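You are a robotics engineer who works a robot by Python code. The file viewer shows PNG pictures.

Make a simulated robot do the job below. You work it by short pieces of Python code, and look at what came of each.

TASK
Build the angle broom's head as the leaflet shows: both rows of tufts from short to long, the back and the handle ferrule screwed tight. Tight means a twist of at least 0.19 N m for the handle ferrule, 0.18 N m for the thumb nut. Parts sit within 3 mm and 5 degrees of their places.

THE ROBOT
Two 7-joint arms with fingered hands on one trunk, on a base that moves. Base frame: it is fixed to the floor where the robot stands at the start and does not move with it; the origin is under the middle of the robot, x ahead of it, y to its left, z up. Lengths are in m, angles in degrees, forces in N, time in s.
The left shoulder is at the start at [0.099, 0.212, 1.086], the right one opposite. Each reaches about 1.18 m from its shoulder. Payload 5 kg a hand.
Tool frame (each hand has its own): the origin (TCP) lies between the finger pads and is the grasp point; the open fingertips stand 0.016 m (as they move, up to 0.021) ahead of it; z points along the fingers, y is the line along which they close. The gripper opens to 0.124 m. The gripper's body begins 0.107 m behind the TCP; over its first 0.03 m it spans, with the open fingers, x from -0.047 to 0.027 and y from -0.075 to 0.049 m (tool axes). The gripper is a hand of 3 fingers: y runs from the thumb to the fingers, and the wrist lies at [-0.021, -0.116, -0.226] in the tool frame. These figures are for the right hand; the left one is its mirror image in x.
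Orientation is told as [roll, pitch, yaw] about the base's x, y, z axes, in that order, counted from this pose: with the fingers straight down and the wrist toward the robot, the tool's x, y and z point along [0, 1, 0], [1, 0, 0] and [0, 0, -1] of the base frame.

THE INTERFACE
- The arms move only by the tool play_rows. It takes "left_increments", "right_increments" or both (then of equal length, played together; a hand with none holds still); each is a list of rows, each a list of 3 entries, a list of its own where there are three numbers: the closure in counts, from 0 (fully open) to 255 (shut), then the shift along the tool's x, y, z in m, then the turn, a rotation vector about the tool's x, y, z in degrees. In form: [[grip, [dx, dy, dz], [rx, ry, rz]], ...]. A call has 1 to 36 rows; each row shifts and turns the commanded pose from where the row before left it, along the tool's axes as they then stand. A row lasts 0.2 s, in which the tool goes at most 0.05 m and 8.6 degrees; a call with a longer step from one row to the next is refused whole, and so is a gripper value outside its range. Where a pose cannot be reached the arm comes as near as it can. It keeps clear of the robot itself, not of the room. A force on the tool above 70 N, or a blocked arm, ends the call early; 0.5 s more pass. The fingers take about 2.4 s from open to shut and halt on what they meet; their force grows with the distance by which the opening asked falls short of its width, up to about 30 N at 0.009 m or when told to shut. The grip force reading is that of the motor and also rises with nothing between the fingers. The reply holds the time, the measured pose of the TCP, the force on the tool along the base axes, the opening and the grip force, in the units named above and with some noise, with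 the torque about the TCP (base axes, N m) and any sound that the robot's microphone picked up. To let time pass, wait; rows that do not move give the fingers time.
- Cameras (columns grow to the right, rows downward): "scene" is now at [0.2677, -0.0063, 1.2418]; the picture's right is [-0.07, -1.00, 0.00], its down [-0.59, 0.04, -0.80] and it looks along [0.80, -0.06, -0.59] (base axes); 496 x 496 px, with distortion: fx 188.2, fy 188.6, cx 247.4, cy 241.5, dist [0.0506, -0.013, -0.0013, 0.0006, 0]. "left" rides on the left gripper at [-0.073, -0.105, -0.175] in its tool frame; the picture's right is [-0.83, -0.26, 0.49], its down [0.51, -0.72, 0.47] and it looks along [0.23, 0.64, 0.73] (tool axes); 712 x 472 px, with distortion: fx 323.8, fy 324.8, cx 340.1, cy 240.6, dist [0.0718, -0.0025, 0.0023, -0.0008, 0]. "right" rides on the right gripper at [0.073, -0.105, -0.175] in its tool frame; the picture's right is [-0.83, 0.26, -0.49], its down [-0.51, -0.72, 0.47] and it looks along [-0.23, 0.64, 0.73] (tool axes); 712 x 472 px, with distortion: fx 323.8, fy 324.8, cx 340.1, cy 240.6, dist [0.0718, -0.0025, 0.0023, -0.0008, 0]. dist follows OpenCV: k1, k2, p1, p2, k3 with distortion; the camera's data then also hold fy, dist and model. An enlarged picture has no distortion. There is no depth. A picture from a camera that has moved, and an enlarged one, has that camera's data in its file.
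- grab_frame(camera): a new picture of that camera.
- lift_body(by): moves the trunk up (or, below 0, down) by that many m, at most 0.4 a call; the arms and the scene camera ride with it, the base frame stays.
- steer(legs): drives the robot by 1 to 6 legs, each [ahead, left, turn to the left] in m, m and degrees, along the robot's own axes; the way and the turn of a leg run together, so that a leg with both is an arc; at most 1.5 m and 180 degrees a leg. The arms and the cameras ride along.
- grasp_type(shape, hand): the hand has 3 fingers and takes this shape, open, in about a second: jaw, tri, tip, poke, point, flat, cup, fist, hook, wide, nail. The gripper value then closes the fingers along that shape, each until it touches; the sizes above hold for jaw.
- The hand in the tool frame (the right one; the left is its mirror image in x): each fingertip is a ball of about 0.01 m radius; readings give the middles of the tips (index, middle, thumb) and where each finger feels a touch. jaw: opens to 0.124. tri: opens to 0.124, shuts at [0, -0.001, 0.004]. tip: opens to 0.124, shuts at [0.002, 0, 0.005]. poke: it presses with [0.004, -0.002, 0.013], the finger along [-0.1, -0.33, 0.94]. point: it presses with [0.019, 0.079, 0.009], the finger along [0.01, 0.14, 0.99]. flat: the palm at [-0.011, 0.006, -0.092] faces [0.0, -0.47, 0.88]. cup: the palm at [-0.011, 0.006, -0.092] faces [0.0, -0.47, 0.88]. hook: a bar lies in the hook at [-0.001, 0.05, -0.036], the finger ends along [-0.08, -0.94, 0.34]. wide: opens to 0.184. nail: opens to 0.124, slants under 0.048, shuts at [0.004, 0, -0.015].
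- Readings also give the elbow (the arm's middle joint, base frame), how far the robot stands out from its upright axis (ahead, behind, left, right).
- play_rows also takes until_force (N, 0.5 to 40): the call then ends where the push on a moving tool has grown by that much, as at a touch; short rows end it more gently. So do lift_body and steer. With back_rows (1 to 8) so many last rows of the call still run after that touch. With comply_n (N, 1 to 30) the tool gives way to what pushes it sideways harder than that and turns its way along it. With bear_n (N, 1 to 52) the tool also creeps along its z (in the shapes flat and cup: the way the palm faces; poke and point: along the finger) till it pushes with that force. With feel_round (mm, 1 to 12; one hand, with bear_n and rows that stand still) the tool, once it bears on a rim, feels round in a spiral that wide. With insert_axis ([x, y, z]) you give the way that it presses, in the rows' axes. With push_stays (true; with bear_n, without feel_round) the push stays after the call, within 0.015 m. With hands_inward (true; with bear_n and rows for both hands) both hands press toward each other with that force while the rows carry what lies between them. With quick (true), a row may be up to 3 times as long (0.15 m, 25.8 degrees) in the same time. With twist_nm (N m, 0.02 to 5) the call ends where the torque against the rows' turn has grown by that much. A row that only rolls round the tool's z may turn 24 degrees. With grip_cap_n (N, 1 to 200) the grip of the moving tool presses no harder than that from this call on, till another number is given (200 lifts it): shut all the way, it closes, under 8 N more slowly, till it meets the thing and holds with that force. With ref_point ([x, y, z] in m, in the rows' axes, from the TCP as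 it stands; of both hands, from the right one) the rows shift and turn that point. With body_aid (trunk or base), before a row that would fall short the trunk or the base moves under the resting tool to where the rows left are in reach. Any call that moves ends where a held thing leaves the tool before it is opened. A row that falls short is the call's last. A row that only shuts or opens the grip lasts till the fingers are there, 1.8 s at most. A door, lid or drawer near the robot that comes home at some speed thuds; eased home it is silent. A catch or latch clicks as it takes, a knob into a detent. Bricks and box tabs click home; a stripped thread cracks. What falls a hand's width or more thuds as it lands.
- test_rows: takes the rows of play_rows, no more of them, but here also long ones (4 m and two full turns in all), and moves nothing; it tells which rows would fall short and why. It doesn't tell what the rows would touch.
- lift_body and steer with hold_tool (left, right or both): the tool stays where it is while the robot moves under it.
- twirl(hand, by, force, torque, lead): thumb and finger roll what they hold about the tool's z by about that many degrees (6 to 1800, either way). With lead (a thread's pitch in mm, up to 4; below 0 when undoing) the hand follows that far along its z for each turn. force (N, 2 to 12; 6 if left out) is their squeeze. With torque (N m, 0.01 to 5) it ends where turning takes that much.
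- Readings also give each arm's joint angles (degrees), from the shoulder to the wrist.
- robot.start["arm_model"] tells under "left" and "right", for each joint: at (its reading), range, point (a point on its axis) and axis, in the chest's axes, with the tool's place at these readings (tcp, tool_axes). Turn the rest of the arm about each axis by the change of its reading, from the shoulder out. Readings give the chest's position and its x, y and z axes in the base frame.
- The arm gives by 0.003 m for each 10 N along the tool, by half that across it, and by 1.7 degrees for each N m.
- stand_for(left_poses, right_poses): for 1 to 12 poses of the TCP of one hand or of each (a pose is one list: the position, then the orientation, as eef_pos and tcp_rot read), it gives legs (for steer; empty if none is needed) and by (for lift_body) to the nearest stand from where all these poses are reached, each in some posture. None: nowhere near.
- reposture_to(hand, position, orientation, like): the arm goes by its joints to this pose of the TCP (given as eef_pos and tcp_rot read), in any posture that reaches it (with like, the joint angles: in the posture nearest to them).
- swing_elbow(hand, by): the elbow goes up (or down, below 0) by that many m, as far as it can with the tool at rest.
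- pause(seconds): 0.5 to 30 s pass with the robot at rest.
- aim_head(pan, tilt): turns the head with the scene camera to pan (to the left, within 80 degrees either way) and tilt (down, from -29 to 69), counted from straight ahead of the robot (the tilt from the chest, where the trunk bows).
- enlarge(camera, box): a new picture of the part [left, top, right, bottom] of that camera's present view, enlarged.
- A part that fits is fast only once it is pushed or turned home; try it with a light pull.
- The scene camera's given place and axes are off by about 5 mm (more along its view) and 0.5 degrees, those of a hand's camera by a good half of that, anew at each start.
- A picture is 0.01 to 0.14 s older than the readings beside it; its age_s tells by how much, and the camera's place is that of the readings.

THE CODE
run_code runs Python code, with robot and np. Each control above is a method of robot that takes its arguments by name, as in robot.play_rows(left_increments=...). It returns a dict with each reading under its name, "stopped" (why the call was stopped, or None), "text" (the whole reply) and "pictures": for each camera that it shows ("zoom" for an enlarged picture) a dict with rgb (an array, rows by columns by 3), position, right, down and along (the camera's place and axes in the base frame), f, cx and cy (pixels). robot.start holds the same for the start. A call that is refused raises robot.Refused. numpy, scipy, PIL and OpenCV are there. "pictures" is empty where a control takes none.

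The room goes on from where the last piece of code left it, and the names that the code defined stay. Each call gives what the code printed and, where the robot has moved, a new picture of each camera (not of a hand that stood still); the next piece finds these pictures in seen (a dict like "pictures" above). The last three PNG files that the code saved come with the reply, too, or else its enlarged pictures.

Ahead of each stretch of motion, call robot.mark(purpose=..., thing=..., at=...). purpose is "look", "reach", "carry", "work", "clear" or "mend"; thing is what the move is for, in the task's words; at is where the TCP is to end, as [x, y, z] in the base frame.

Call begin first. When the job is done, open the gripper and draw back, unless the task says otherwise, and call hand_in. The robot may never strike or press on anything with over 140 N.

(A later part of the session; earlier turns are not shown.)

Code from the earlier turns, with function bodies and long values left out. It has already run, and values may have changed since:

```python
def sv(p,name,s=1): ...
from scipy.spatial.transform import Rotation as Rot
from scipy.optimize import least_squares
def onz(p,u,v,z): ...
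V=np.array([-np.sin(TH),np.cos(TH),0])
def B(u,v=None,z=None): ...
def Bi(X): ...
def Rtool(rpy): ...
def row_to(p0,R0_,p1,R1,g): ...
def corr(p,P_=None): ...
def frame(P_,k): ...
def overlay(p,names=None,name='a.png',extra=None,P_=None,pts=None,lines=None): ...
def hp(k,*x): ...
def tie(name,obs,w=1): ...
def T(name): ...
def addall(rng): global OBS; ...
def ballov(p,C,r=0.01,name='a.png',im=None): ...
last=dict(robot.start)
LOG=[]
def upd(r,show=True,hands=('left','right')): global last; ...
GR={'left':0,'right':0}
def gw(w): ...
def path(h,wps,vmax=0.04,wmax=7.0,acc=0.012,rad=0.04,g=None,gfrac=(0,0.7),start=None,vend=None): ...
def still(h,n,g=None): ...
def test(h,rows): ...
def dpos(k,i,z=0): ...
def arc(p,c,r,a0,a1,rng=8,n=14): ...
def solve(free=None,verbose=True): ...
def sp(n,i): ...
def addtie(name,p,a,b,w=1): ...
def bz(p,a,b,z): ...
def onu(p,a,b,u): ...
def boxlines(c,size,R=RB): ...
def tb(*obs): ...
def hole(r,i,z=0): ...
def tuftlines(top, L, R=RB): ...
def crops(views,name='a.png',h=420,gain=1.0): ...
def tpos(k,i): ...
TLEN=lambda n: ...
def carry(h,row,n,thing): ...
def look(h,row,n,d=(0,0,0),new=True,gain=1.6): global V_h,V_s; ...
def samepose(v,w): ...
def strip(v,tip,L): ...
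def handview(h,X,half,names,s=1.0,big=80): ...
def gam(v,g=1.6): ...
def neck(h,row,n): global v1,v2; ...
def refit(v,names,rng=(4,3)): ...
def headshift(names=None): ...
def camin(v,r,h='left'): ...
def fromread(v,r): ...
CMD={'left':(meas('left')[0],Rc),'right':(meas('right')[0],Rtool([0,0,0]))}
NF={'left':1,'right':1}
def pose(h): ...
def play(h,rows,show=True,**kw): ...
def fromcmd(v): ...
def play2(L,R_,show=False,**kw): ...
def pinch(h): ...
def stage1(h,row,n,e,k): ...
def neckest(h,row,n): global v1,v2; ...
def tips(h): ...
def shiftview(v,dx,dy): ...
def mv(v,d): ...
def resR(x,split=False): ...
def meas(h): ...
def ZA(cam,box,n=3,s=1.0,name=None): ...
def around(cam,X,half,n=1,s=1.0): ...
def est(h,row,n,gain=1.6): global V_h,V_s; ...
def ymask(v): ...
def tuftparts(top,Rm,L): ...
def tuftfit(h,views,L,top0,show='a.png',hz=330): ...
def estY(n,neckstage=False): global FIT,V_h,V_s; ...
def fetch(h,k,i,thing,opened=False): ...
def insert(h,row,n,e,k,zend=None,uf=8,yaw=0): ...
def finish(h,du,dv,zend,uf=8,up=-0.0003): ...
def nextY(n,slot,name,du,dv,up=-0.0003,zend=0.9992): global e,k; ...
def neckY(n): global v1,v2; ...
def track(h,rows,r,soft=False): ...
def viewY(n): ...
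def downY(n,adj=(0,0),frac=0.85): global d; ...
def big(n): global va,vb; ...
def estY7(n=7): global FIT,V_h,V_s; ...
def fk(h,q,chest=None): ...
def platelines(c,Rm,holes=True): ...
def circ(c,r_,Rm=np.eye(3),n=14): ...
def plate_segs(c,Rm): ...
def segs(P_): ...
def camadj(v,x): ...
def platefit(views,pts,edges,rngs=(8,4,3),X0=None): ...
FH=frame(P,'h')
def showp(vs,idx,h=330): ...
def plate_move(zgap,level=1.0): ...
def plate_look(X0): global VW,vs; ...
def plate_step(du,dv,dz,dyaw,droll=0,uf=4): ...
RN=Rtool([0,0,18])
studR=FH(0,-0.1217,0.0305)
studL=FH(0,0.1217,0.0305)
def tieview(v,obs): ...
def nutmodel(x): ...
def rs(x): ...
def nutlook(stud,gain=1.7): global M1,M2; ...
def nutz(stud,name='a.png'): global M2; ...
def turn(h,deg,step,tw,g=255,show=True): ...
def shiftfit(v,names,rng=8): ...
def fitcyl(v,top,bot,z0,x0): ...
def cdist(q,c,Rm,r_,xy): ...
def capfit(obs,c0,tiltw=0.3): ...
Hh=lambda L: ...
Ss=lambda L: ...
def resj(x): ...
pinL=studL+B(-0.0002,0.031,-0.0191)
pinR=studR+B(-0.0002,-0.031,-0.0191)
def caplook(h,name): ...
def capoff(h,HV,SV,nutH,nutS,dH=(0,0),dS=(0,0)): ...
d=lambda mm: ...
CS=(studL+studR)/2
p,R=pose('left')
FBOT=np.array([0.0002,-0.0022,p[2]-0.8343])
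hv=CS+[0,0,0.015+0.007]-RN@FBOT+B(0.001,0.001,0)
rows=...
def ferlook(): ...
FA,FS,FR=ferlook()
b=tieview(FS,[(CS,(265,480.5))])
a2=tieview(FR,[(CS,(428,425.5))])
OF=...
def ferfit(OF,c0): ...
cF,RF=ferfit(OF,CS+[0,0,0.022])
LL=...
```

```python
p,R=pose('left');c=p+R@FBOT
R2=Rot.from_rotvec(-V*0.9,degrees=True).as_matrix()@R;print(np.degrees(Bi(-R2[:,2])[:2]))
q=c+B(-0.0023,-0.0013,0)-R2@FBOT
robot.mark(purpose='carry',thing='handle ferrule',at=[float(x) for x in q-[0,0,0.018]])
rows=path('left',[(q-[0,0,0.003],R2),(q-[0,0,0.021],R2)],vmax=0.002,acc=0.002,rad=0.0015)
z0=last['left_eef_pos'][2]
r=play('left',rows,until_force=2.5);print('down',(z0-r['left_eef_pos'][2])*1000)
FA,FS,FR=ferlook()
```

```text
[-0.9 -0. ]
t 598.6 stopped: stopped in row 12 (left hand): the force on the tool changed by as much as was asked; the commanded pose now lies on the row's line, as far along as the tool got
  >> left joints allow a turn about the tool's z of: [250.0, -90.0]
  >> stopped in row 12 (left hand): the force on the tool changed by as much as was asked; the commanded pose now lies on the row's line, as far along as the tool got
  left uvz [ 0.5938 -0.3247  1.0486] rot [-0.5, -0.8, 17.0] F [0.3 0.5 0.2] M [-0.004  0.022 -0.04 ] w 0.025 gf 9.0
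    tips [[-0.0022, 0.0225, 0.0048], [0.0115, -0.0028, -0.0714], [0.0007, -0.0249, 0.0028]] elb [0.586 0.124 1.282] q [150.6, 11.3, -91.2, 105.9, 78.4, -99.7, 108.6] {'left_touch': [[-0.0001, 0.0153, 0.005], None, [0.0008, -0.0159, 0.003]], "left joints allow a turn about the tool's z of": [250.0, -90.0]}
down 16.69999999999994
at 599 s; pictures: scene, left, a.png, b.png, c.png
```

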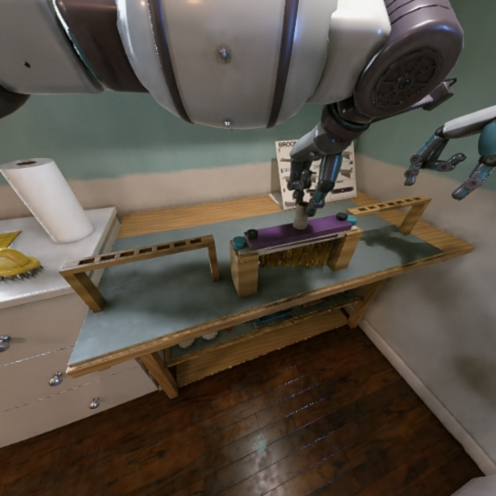

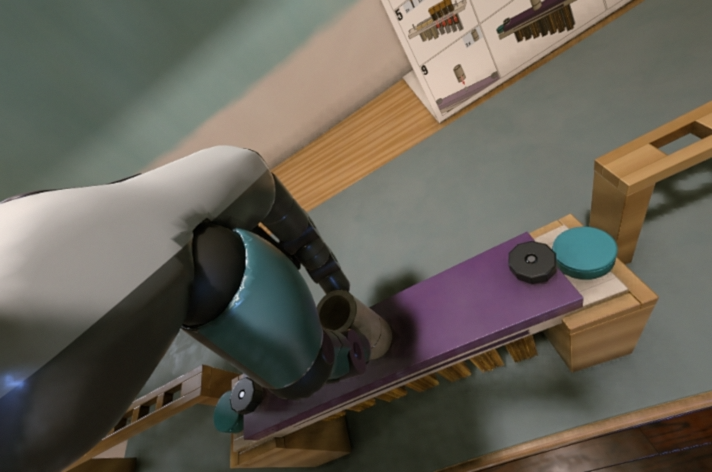

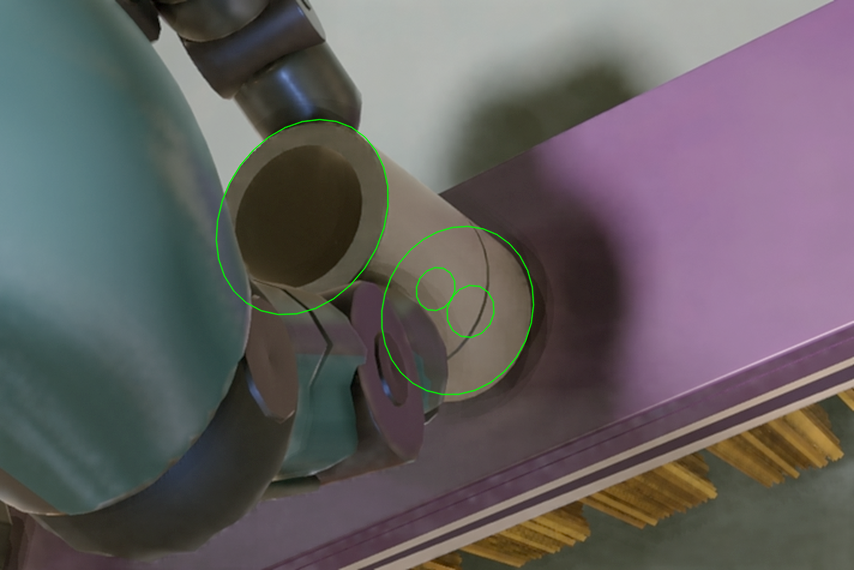

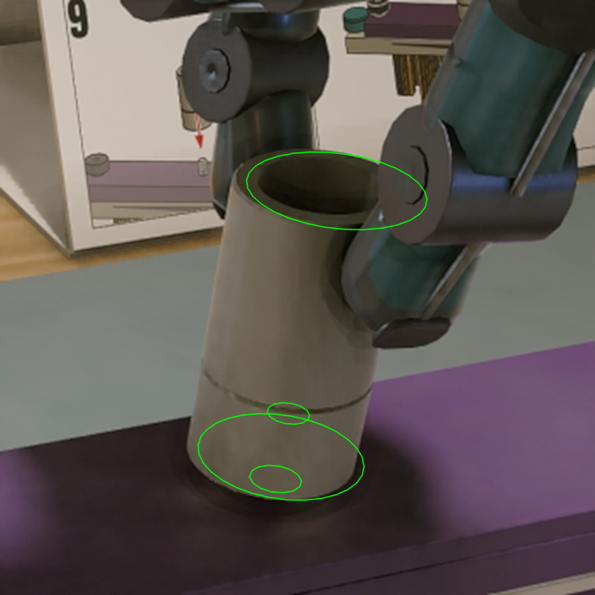

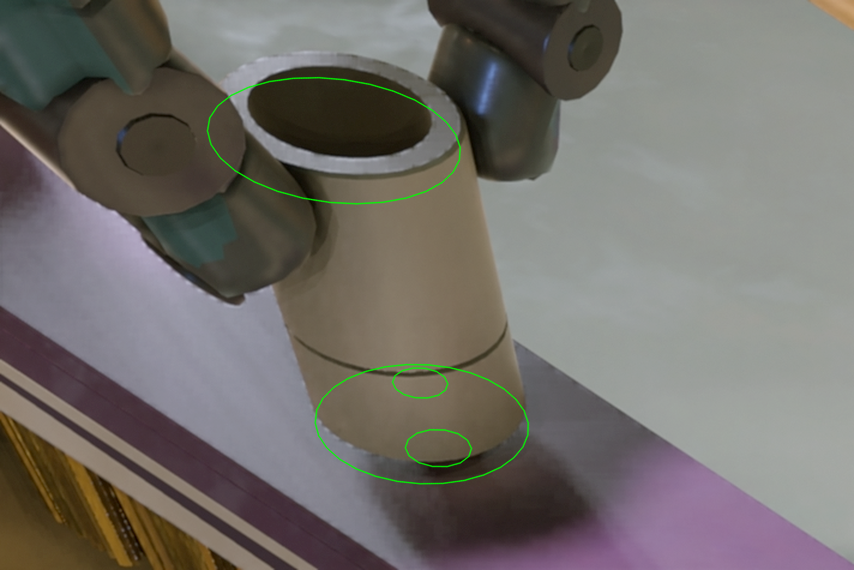

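```python
FR0=FR;FS0=FS
robot.mark(purpose='work',thing='handle ferrule',at=[float(x) for x in pose('left')[0]-[0,0,0.004]])
r=robot.twirl(hand='left',by=600,force=6,lead=1.5);upd(r,True,('left',))
FR=around('right',CS+[0,0,0.035],55,n=2,s=1.2);FS=around('scene',CS+[0,0,0.04],24,n=2,s=1.2)
sv(np.hstack([gam(FR0,1.4)['rgb'][:,200:600],gam(FR,1.4)['rgb'][:,200:600],gam(FS0,1.4)['rgb'][:570,130:430],gam(FS,1.4)['rgb'][:570,130:430]]),'a.png')
```

```text
t 632.7 stopped: None
  >> fingers rolled: 598.0
  >> strokes: 17
  left uvz [ 0.5936 -0.3244  1.0474] rot [-0.5, -0.8, 17.0] F [0.4 0.1 0.2] M [-0.003 -0.01   0.01 ] w 0.0343 gf 0.1
    tips [[-0.003, 0.0269, 0.0048], [0.0122, -0.0029, -0.0619], [0.0011, -0.0285, 0.0023]] elb [0.586 0.122 1.279] q [150.5, 11.3, -91.3, 106.0, 78.2, -99.7, 108.8] {}
at 633 s; pictures: scene, left, a.png
```

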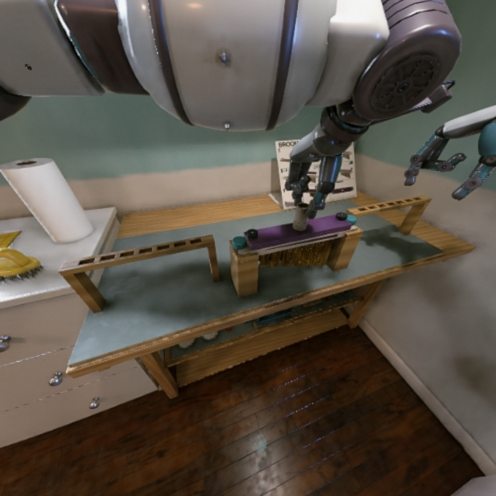

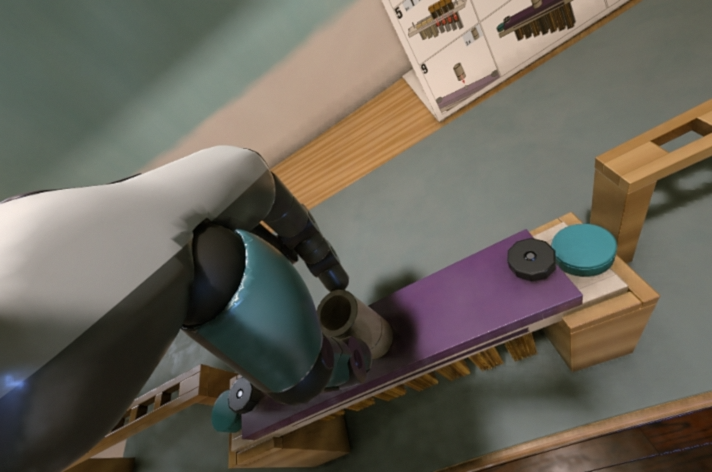

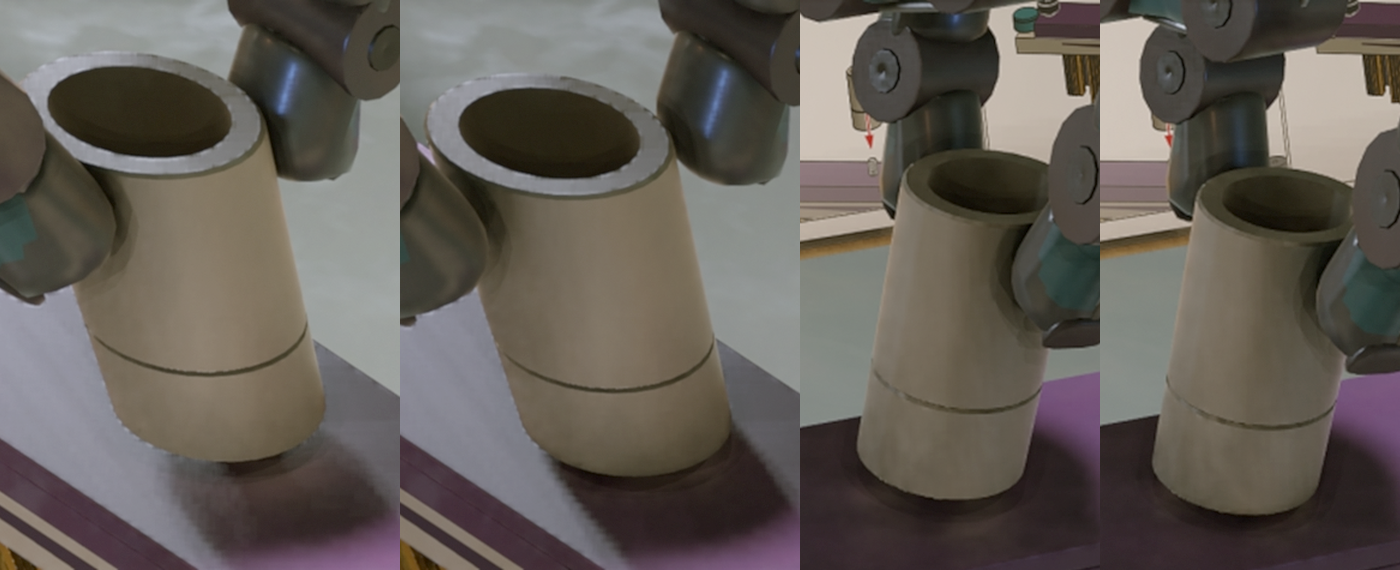

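```python
r=robot.twirl(hand='left',by=400,force=6,lead=1.8,torque=0.04);upd(r,True,('left',))
FR=around('right',CS+[0,0,0.035],55,n=2,s=1.2);FS=around('scene',CS+[0,0,0.04],24,n=2,s=1.2)
sv(np.hstack([gam(FR0,1.4)['rgb'][:,200:600],gam(FR,1.4)['rgb'][:,200:600],gam(FS0,1.4)['rgb'][:570,130:430],gam(FS,1.4)['rgb'][:570,130:430]]),'a.png')
```

```text
t 653.3 stopped: the twist at the wrist rose to the torque asked for
  >> fingers rolled: 343.0
  >> strokes: 9
  >> stopped: the twist at the wrist rose to the torque asked for
  left uvz [ 0.5936 -0.3255  1.0453] rot [-0.5, -0.8, 17.0] F [ 0.4  0.2 -0.3] M [-0.01  -0.039 -0.03 ] w 0.0221 gf 0.3
    tips [[-0.0099, 0.0248, 0.0058], [0.0123, -0.0034, -0.0616], [0.0104, -0.0259, 0.0054]] elb [0.585 0.121 1.28 ] q [150.3, 11.3, -91.4, 106.1, 78.0, -99.7, 108.9] {'left_mean force': [0.68, 0.02, 0.37]}
at 654 s; pictures: scene, a.png
```

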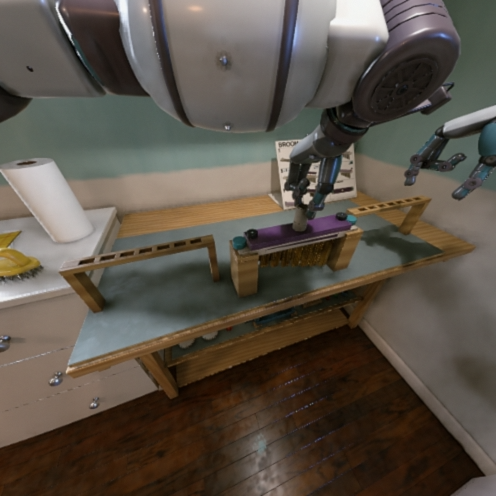

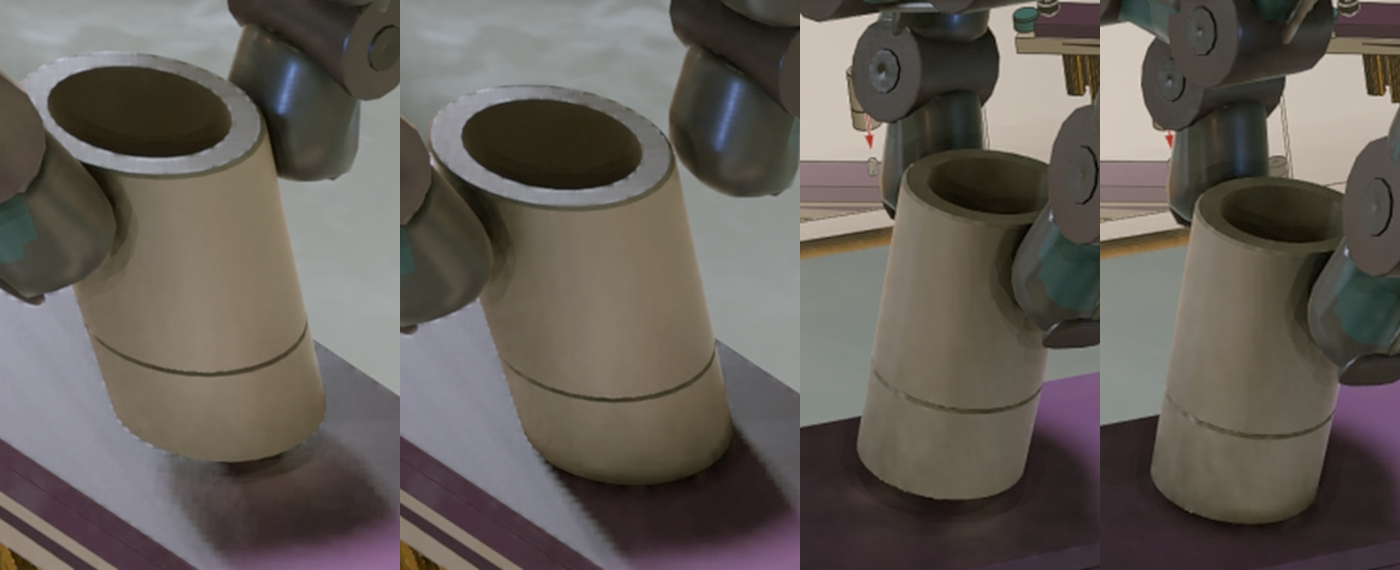

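```python
p,R=pose('left');p[2]=1.045;CMD['left']=(p,R);GR['left']=gw(0.036);NF['left']=3
print(Bi(p),Bi(meas('left')[0]))
R45=Rtool([0,0,42]);q=p+[0,0,0.020]
robot.mark(purpose='reach',thing='handle ferrule',at=[float(x) for x in p-[0,0,0.01]])
rows=[[gw(0.044),[0,0,0],[0,0,0]]];GR['left']=gw(0.044)
rows+=path('left',[(p+[0,0,0.010],R),(q,R45)],vmax=0.008,wmax=7,acc=0.004,rad=0.008,g=gw(0.075),gfrac=(0,1))
print(len(rows),test('left',rows))
r=play('left',rows,show=False)
r=robot.grasp_type(shape='tri',hand='left');upd(r,True,('left',));GR['left']=0
FT=CS+[0,0,0.0567]
N1=around('left',FT-[0,0,0.015],60,n=3,s=1.2)
LL=circ(FT,0.0158,n=30)+circ(CS,0.0158,n=30)
sv(overlay(gam(N1,1.4),['pB','pF'],None,lines=LL),'a.png')
```

```text
[ 0.5942 -0.3246  1.045 ] [ 0.5946 -0.324   1.0453]
7 every row is in reach
left fingertips at the last pose, as now bent (base frame): [[0.68, -0.144, 1.059], [0.646, -0.153, 1.122], [0.635, -0.178, 1.062]]
t 656.7 stopped: None
  left uvz [ 0.5932 -0.3245  1.0654] rot [-0.1, 0.2, 40.9] F [-0.3  0.7  0.3] M [-0.004  0.022 -0.05 ] w 0.1153 gf 0.0
    tips [[-0.0125, 0.0716, 0.0043], [0.0118, 0.063, 0.0048], [0.0, -0.0721, 0.002]] elb [0.562 0.077 1.31 ] q [154.9, 5.6, -94.5, 97.6, 89.4, -108.6, 127.0] {}
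at 657 s; pictures: scene, left, a.png
```

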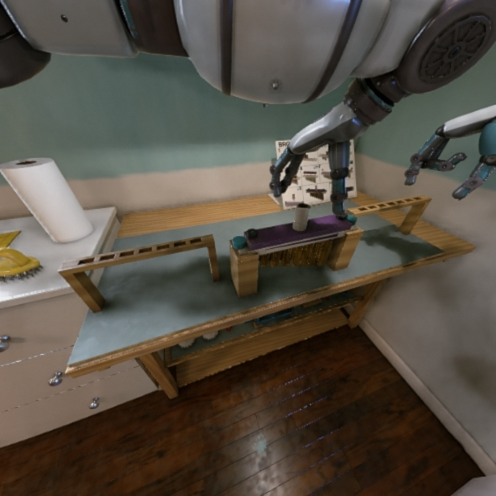

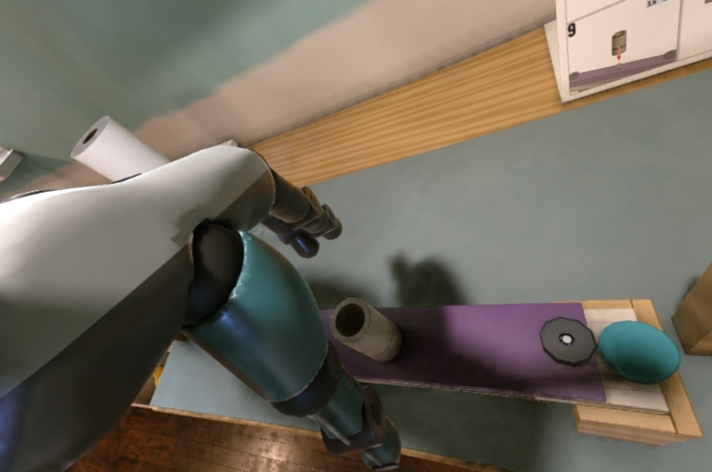

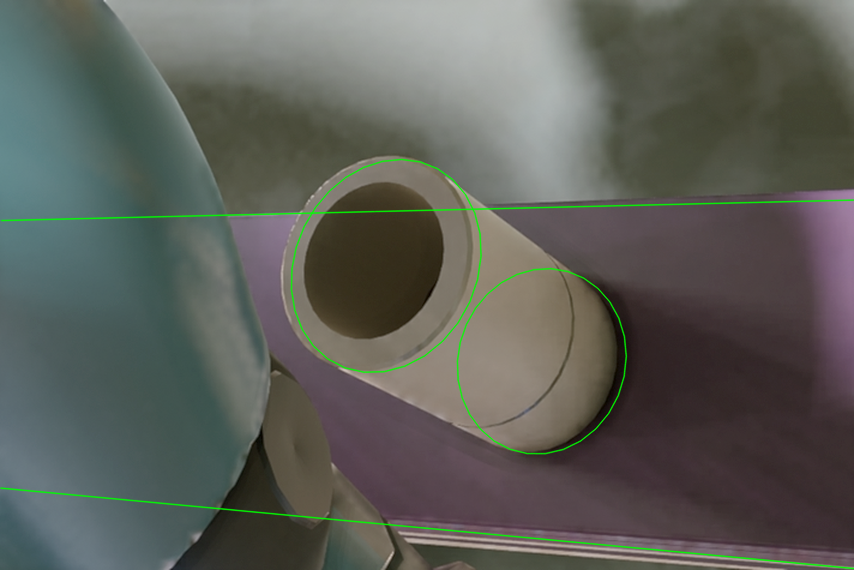

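```python
p,R=pose('left');X=onz(corr(N1),376,262,FT[2]);print(Bi(X),Bi(p),R.T@(X-p))
tgt=X-R@np.array([0.0003,0.0003,0]);tgt[2]=1.036
rows=path('left',[(tgt+[0,0,0.014],R),(tgt,R)],vmax=0.004,acc=0.003,rad=0.008,g=gw(0.042),gfrac=(0,1))
print(len(rows),test('left',rows))
r=play('left',rows+still('left',2,gw(0.042)),until_force=4,show=False,grip_cap_n=18);print(r['stopped'],r.get('left_touch'),r['left_wrist_force'],Bi(r['left_eef_pos']),r['left_grip_width'])
if not r['stopped']:
    robot.mark(purpose='work',thing='handle ferrule',at=[float(x) for x in tgt])
    r=play('left',still('left',5,255))
N1=around('left',FT-[0,0,0.015],60,n=1,s=1.2)
FR=around('right',CS+[0,0,0.035],55,n=2,s=1.2)
crops([gam(N1,1.4),gam(FR,1.4)],'a.png',h=440)
```

```text
[ 0.5938 -0.3239  1.0461] [ 0.5943 -0.3242  1.065 ] [ 0.0005 -0.0003  0.0189]
9 every row is in reach
left fingertips at the last pose, as now bent (base frame): [[0.719, -0.122, 1.032], [0.701, -0.106, 1.031], [0.602, -0.208, 1.035]]
None None [0.3, -0.1, 0.3] [ 0.5938 -0.3256  1.0359] 0.0434
t 661.6 stopped: None
  >> left joints allow a turn about the tool's z of: [280.0, -70.0]
  left uvz [ 0.5935 -0.3256  1.0356] rot [-0.1, 0.2, 40.9] F [-0.9  1.   0.3] M [0.027 0.024 0.07 ] w 0.0228 gf 18.2
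    tips [[-0.0123, 0.0196, 0.0047], [0.0121, 0.022, 0.0035], [0.0, -0.0219, 0.0037]] elb [0.568 0.078 1.299] q [153.2, 5.4, -96.0, 99.2, 88.1, -107.2, 129.0] {'left_mean force': [-0.16, 0.14, 0.19], 'left_touch': [[-0.009, 0.0136, 0.005], [0.0076, 0.0159, 0.0043], [-0.0003, -0.014, 0.0031]], "left joints allow a turn about the tool's z of": [280.0, -70.0]}
at 662 s; pictures: scene, left, a.png
```

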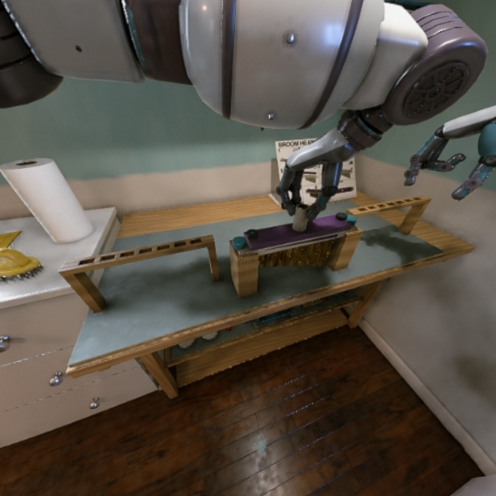

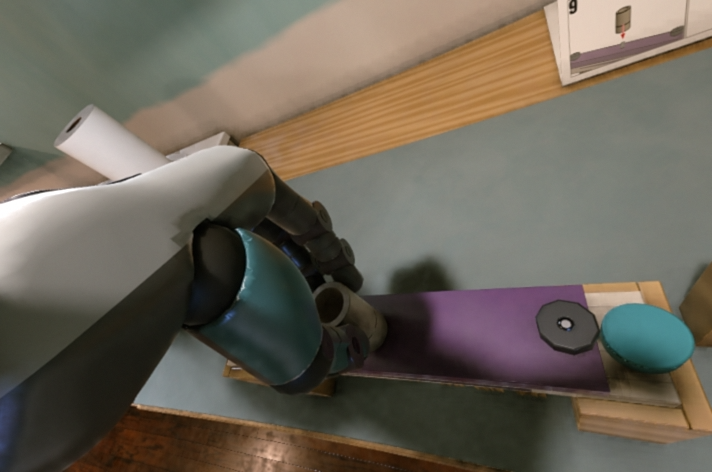

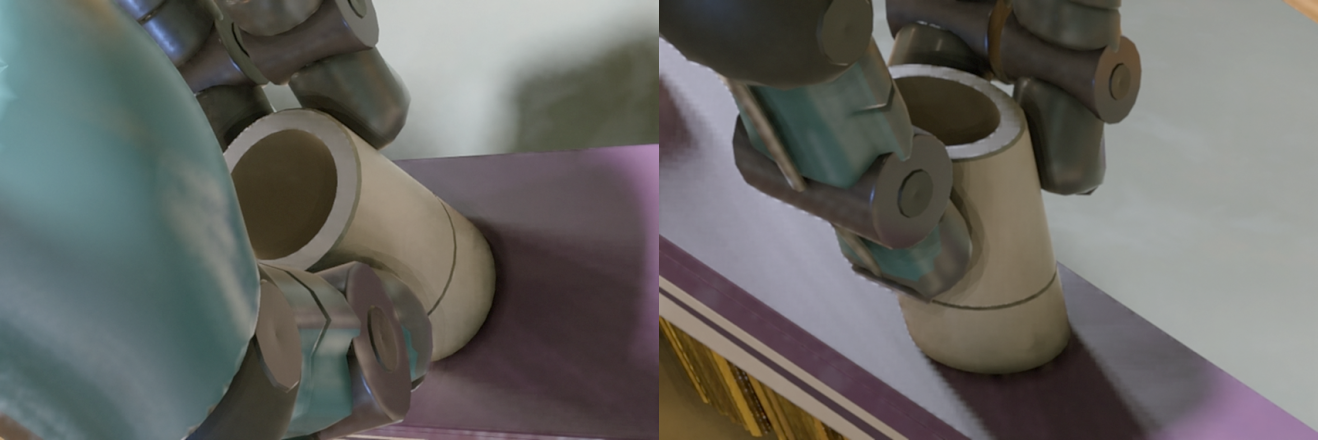

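```python
rows=[[255,[0,0,0],[0,0,4]] for i in range(22)]
y0=last['left_tcp_rot'][2]
r=play('left',rows+still('left',2,255),twist_nm=0.26,ref_point=[0.0004,0.0012,0])
o=[r['left_moment']]
for i in range(2):
    r=robot.pause(seconds=0.5);upd(r,False);o.append(r['left_moment'])
print(np.array(o),r['left_wrist_force'],r['left_touch'],y0-r['left_tcp_rot'][2])
N1=around('left',FT-[0,0,0.015],60,n=1,s=1.2)
FR=around('right',CS+[0,0,0.035],55,n=2,s=1.2)
crops([gam(N1,1.4),gam(FR,1.4)],'a.png',h=440)
```

```text
t 664.6 stopped: stopped in row 7 (left hand): the torque grew by the amount asked; the commanded pose is now the measured one
  >> left joints allow a turn about the tool's z of: [250.0, -90.0]
  >> stopped in row 7 (left hand): the torque grew by the amount asked; the commanded pose is now the measured one
  left uvz [ 0.5913 -0.3248  1.0355] rot [-0.1, 0.2, 16.6] F [ 0.7 -1.2  0.6] M [ 0.029 -0.008  0.3  ] w 0.0211 gf 18.3
    tips [[-0.0123, 0.0196, 0.0047], [0.0132, 0.0219, 0.0042], [-0.004, -0.0216, 0.0041]] elb [0.582 0.124 1.291] q [152.0, 11.3, -94.0, 106.3, 80.1, -96.7, 109.2] {'left_touch': [[-0.0077, 0.0138, 0.005], [0.0101, 0.015, 0.0055], [-0.0011, -0.0133, 0.0037]], "left joints allow a turn about the tool's z of": [250.0, -90.0]}
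[[ 0.03  0.    0.3 ]
 [ 0.05 -0.03  0.33]
 [ 0.01  0.    0.31]] [-0.6, -2.1, 0.5] [[-0.0072, 0.0141, 0.0043], [0.0101, 0.0147, 0.0038], [-0.0006, -0.0143, 0.0036]] 24.299999999999997
at 666 s; pictures: scene, left, a.png
```

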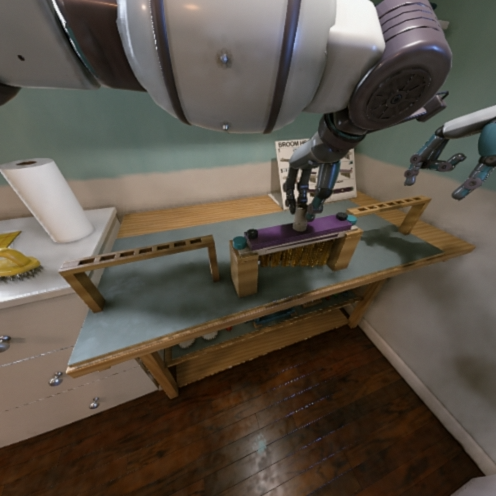

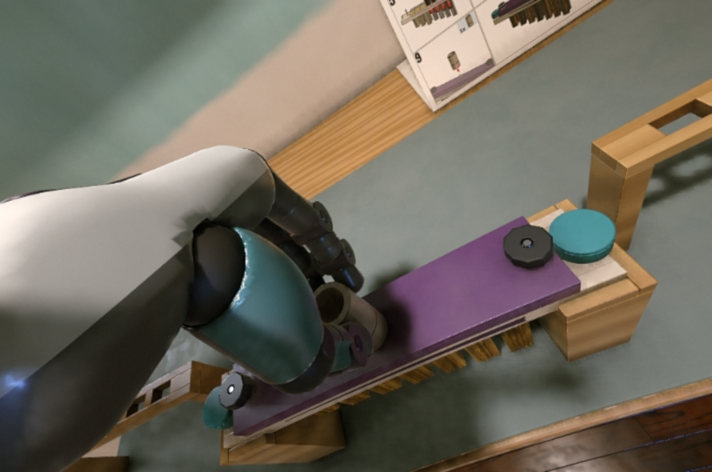

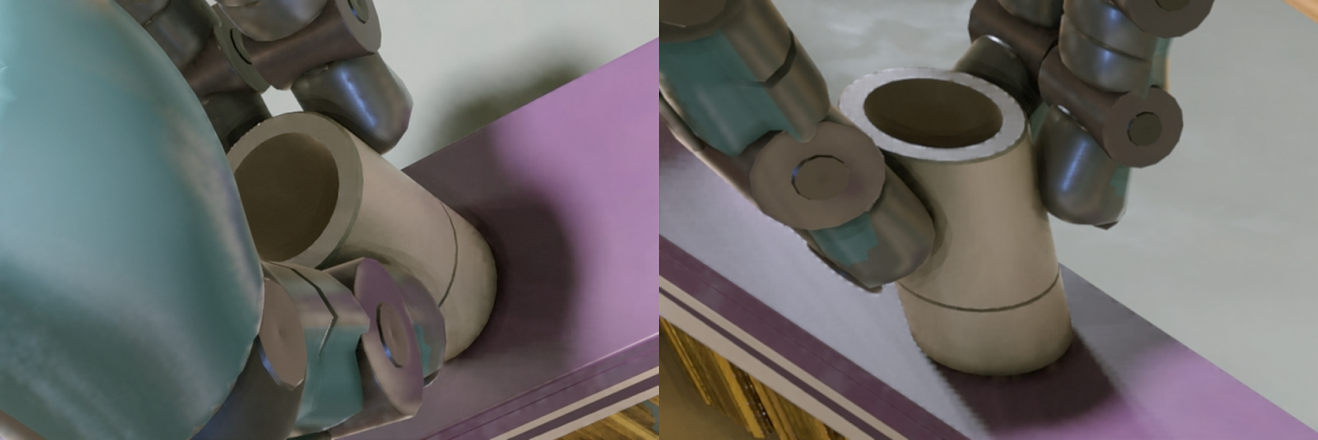

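```python
print([(l['t'],x) for l in LOG for x in l['text'].split('\n') if x.startswith(('heard','sound'))])
endp=B(0.53,-0.07,1.11)
robot.mark(purpose='clear',thing='handle ferrule',at=[float(x) for x in endp])
r=play('left',still('left',1,gw(0.048)),show=False)
CMD['left']=meas('left');p,R=pose('left')
rows=path('left',[(p+[0,0,0.075],R),(endp,Rtool([0,0,5]))],vmax=0.03,acc=0.007,rad=0.035,g=gw(0.10),gfrac=(0.05,0.9))
print(len(rows),test('left',rows))
r=play('left',rows+still('left',2,gw(0.10)))
V1=around('scene',FH(0,0,-0.02),72,n=3,s=1.6);sv(gam(V1,1.3),'a.png')
V2=around('left',FH(0,0.0,-0.01),150,n=2,s=1.6);sv(gam(V2,1.3),'b.png')
V3=around('scene',B(1.0,-0.62,0.96),42,n=3,s=1.6);sv(V3,'c.png')
```

```text
[(573.5, 'heard: snap'), (578.4, 'heard: snap')]
15 every row is in reach
left fingertips at the last pose, as now bent (base frame): [[0.564, 0.059, 1.106], [0.562, 0.084, 1.106], [0.494, 0.065, 1.107]]
t 670.7 stopped: None
  >> left joints allow a turn about the tool's z of: [240.0, -60.0]
  left uvz [ 0.528  -0.0722  1.1104] rot [-0.2, 0.0, 5.3] F [ 0.6  0.  -0.6] M [ 0.041 -0.001 -0.02 ] w 0.1037 gf 0.0
    tips [[-0.0123, 0.0598, 0.0048], [0.0115, 0.0597, 0.0049], [0.0002, -0.0611, 0.0038]] elb [0.529 0.396 1.286] q [158.3, 44.1, -83.1, 134.7, 90.1, -98.0, 94.7] {'left_mean force': [-0.25, 0.12, -0.32], "left joints allow a turn about the tool's z of": [240.0, -60.0]}
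at 671 s; pictures: scene, left, a.png, b.png, c.png
```

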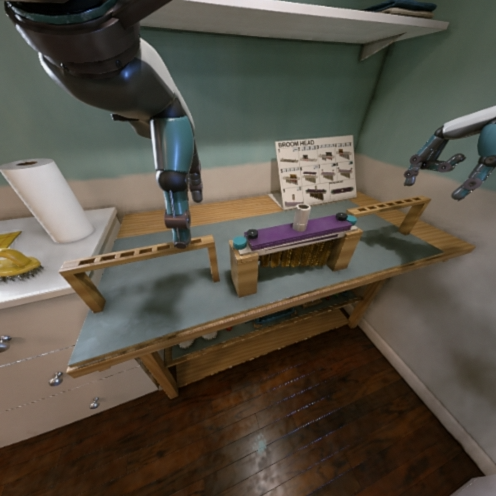

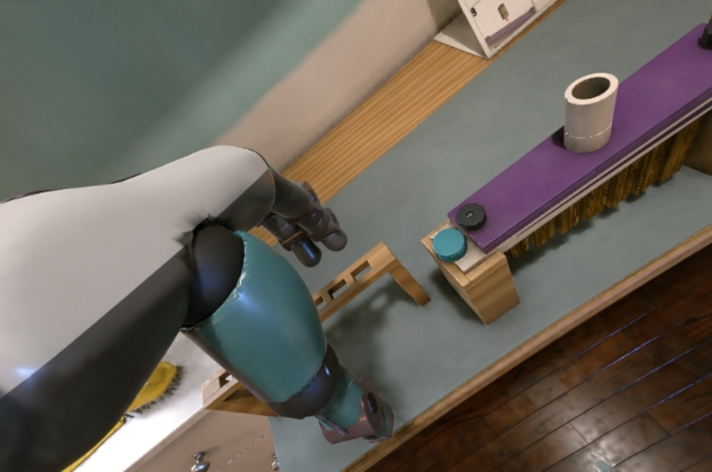

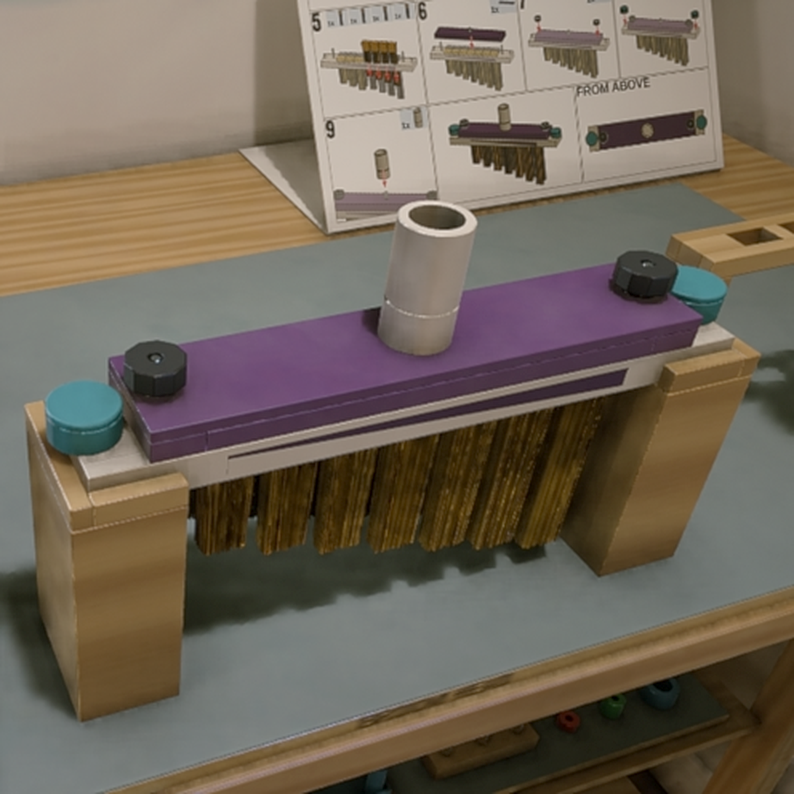

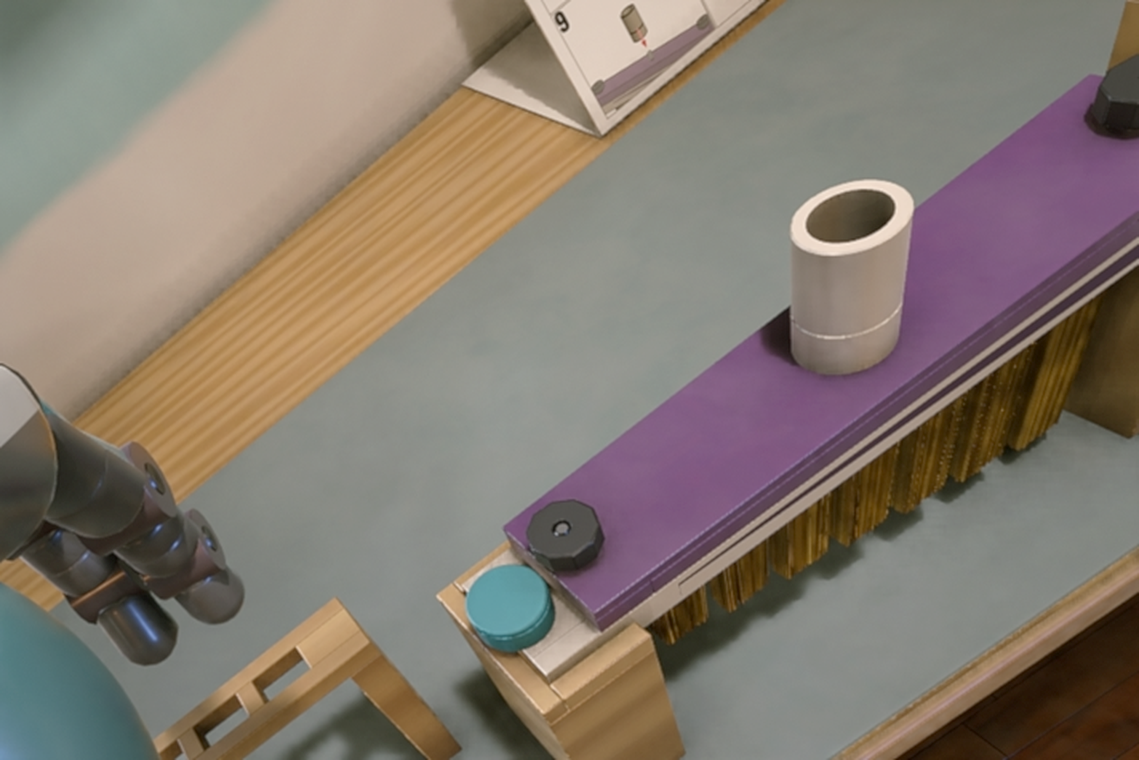

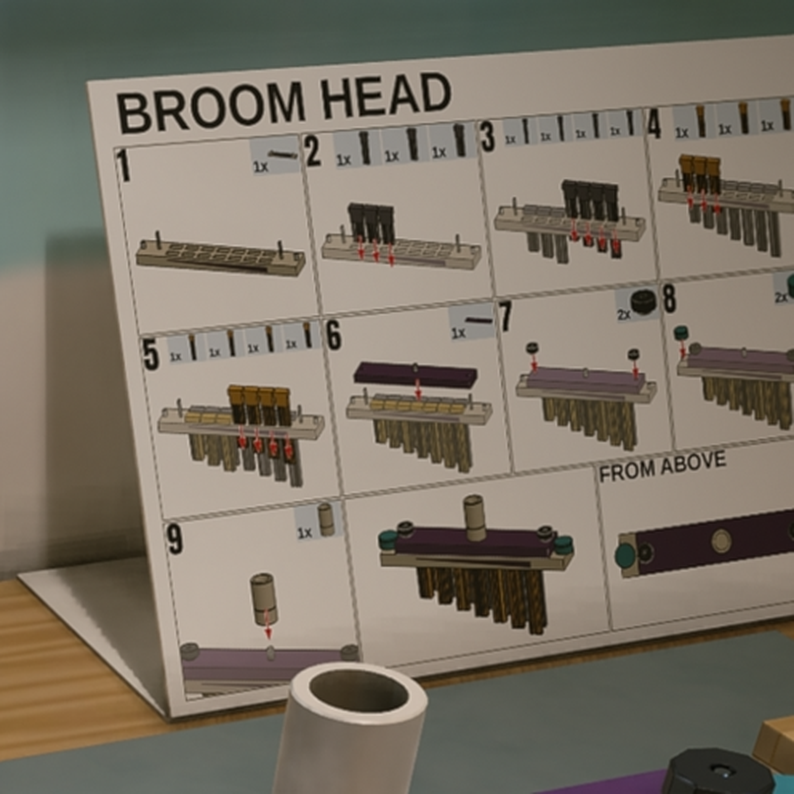

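```python
A1=around('scene',pinL+B(0,-0.015,0),18,n=3,s=1.0);A2=around('right',pinR+B(0,0.012,0),40,n=2,s=1.0);A3=around('scene',CS+[0,0,0.02],20,n=3,s=1.0)
def capl(pin):
    c=pin+B(0,0.002,0);c[2]=0.9727;return circ(c,0.016,n=30)+circ(c+[0,0,0.0153],0.0155,n=30)
crops([overlay(gam(A1,1.4),[],None,lines=capl(pinL)),gam(A2,1.4),overlay(gam(A3,1.4),[],None,lines=circ(CS+B(0,0.0018,0),0.0158,n=30)+circ(CS+B(0,0.0018,0.0567),0.0158,n=30))],'a.png',h=400)
now=robot.grab_frame(camera='scene')['pictures']['scene'];st=robot.start['pictures']['scene']
print(st['position'],now['position'],st['along'],now['along'])
sv(np.hstack([st['rgb'],now['rgb']]),'b.png',1.45)
```

```text
[ 0.2677 -0.0063  1.2418] [ 0.2676 -0.0066  1.2418] [ 0.8025 -0.0567 -0.594 ] [ 0.8025 -0.0567 -0.594 ]
at 671 s; pictures: a.png, b.png
```

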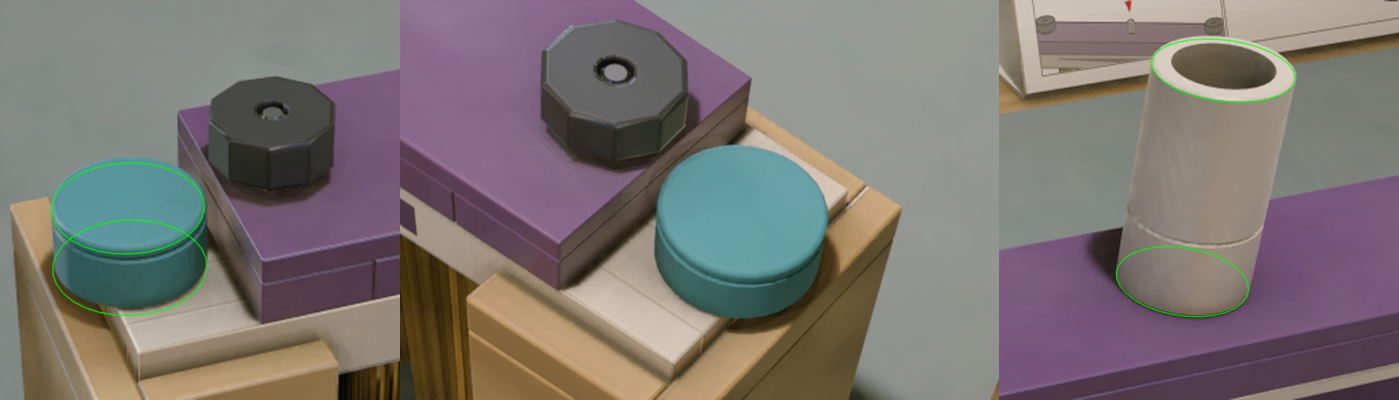

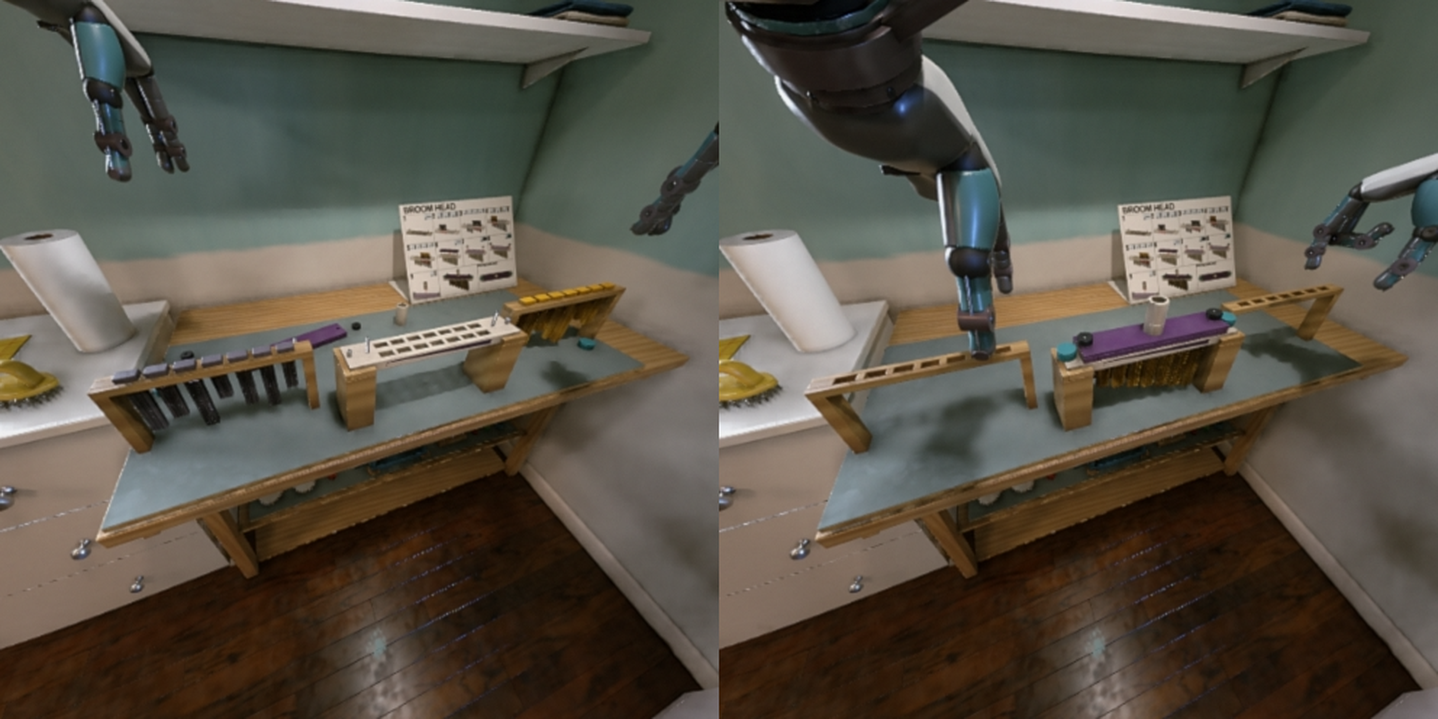

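```python
def kk(v): return v['rgb'].shape[0]/400
v1=tieview(A1,[(studL+[0,0,0.0005],np.array([272,110])*kk(A1))]);v2=tieview(A2,[(studR+[0,0,0.0005],np.array([614-400,70])*kk(A2))])
for v,pin,off,bot,top in((v1,pinL,0,[(54,270),(80,297),(130,307),(175,298),(204,275)],[(52,205),(85,168),(130,158),(180,172)]),(v2,pinR,400,[(655,250),(680,295),(740,318),(795,298),(822,262)],[(657,205),(690,160),(740,146),(800,165),(827,212)])):
    P_=lambda L:[((a-off)*kk(v),b*kk(v)) for a,b in L]
    def res(x):
        c=np.r_[pin[:2],0.9727+x[0]*1e-3];return np.r_[cdist(corr(v),c,np.eye(3),0.0159,P_(bot)),cdist(corr(v),c+[0,0,0.0152],np.eye(3),0.0155,P_(top))]
    s=least_squares(res,[0.]);print('gap above head mm',s.x.round(1),'rms px',np.sqrt((s.fun**2).mean()).round(1))
```

```text
scene shift [-0.9 -1.7 -0.4] res 0.0
right shift [-1.2 -2.5 -2.1] res 0.0
gap above head mm [0.2] rms px 1.9
gap above head mm [0.5] rms px 2.5
at 671 s; pictures: none, as the robot has not moved
```

Request:
hand_in()

```text
Handed in.
```

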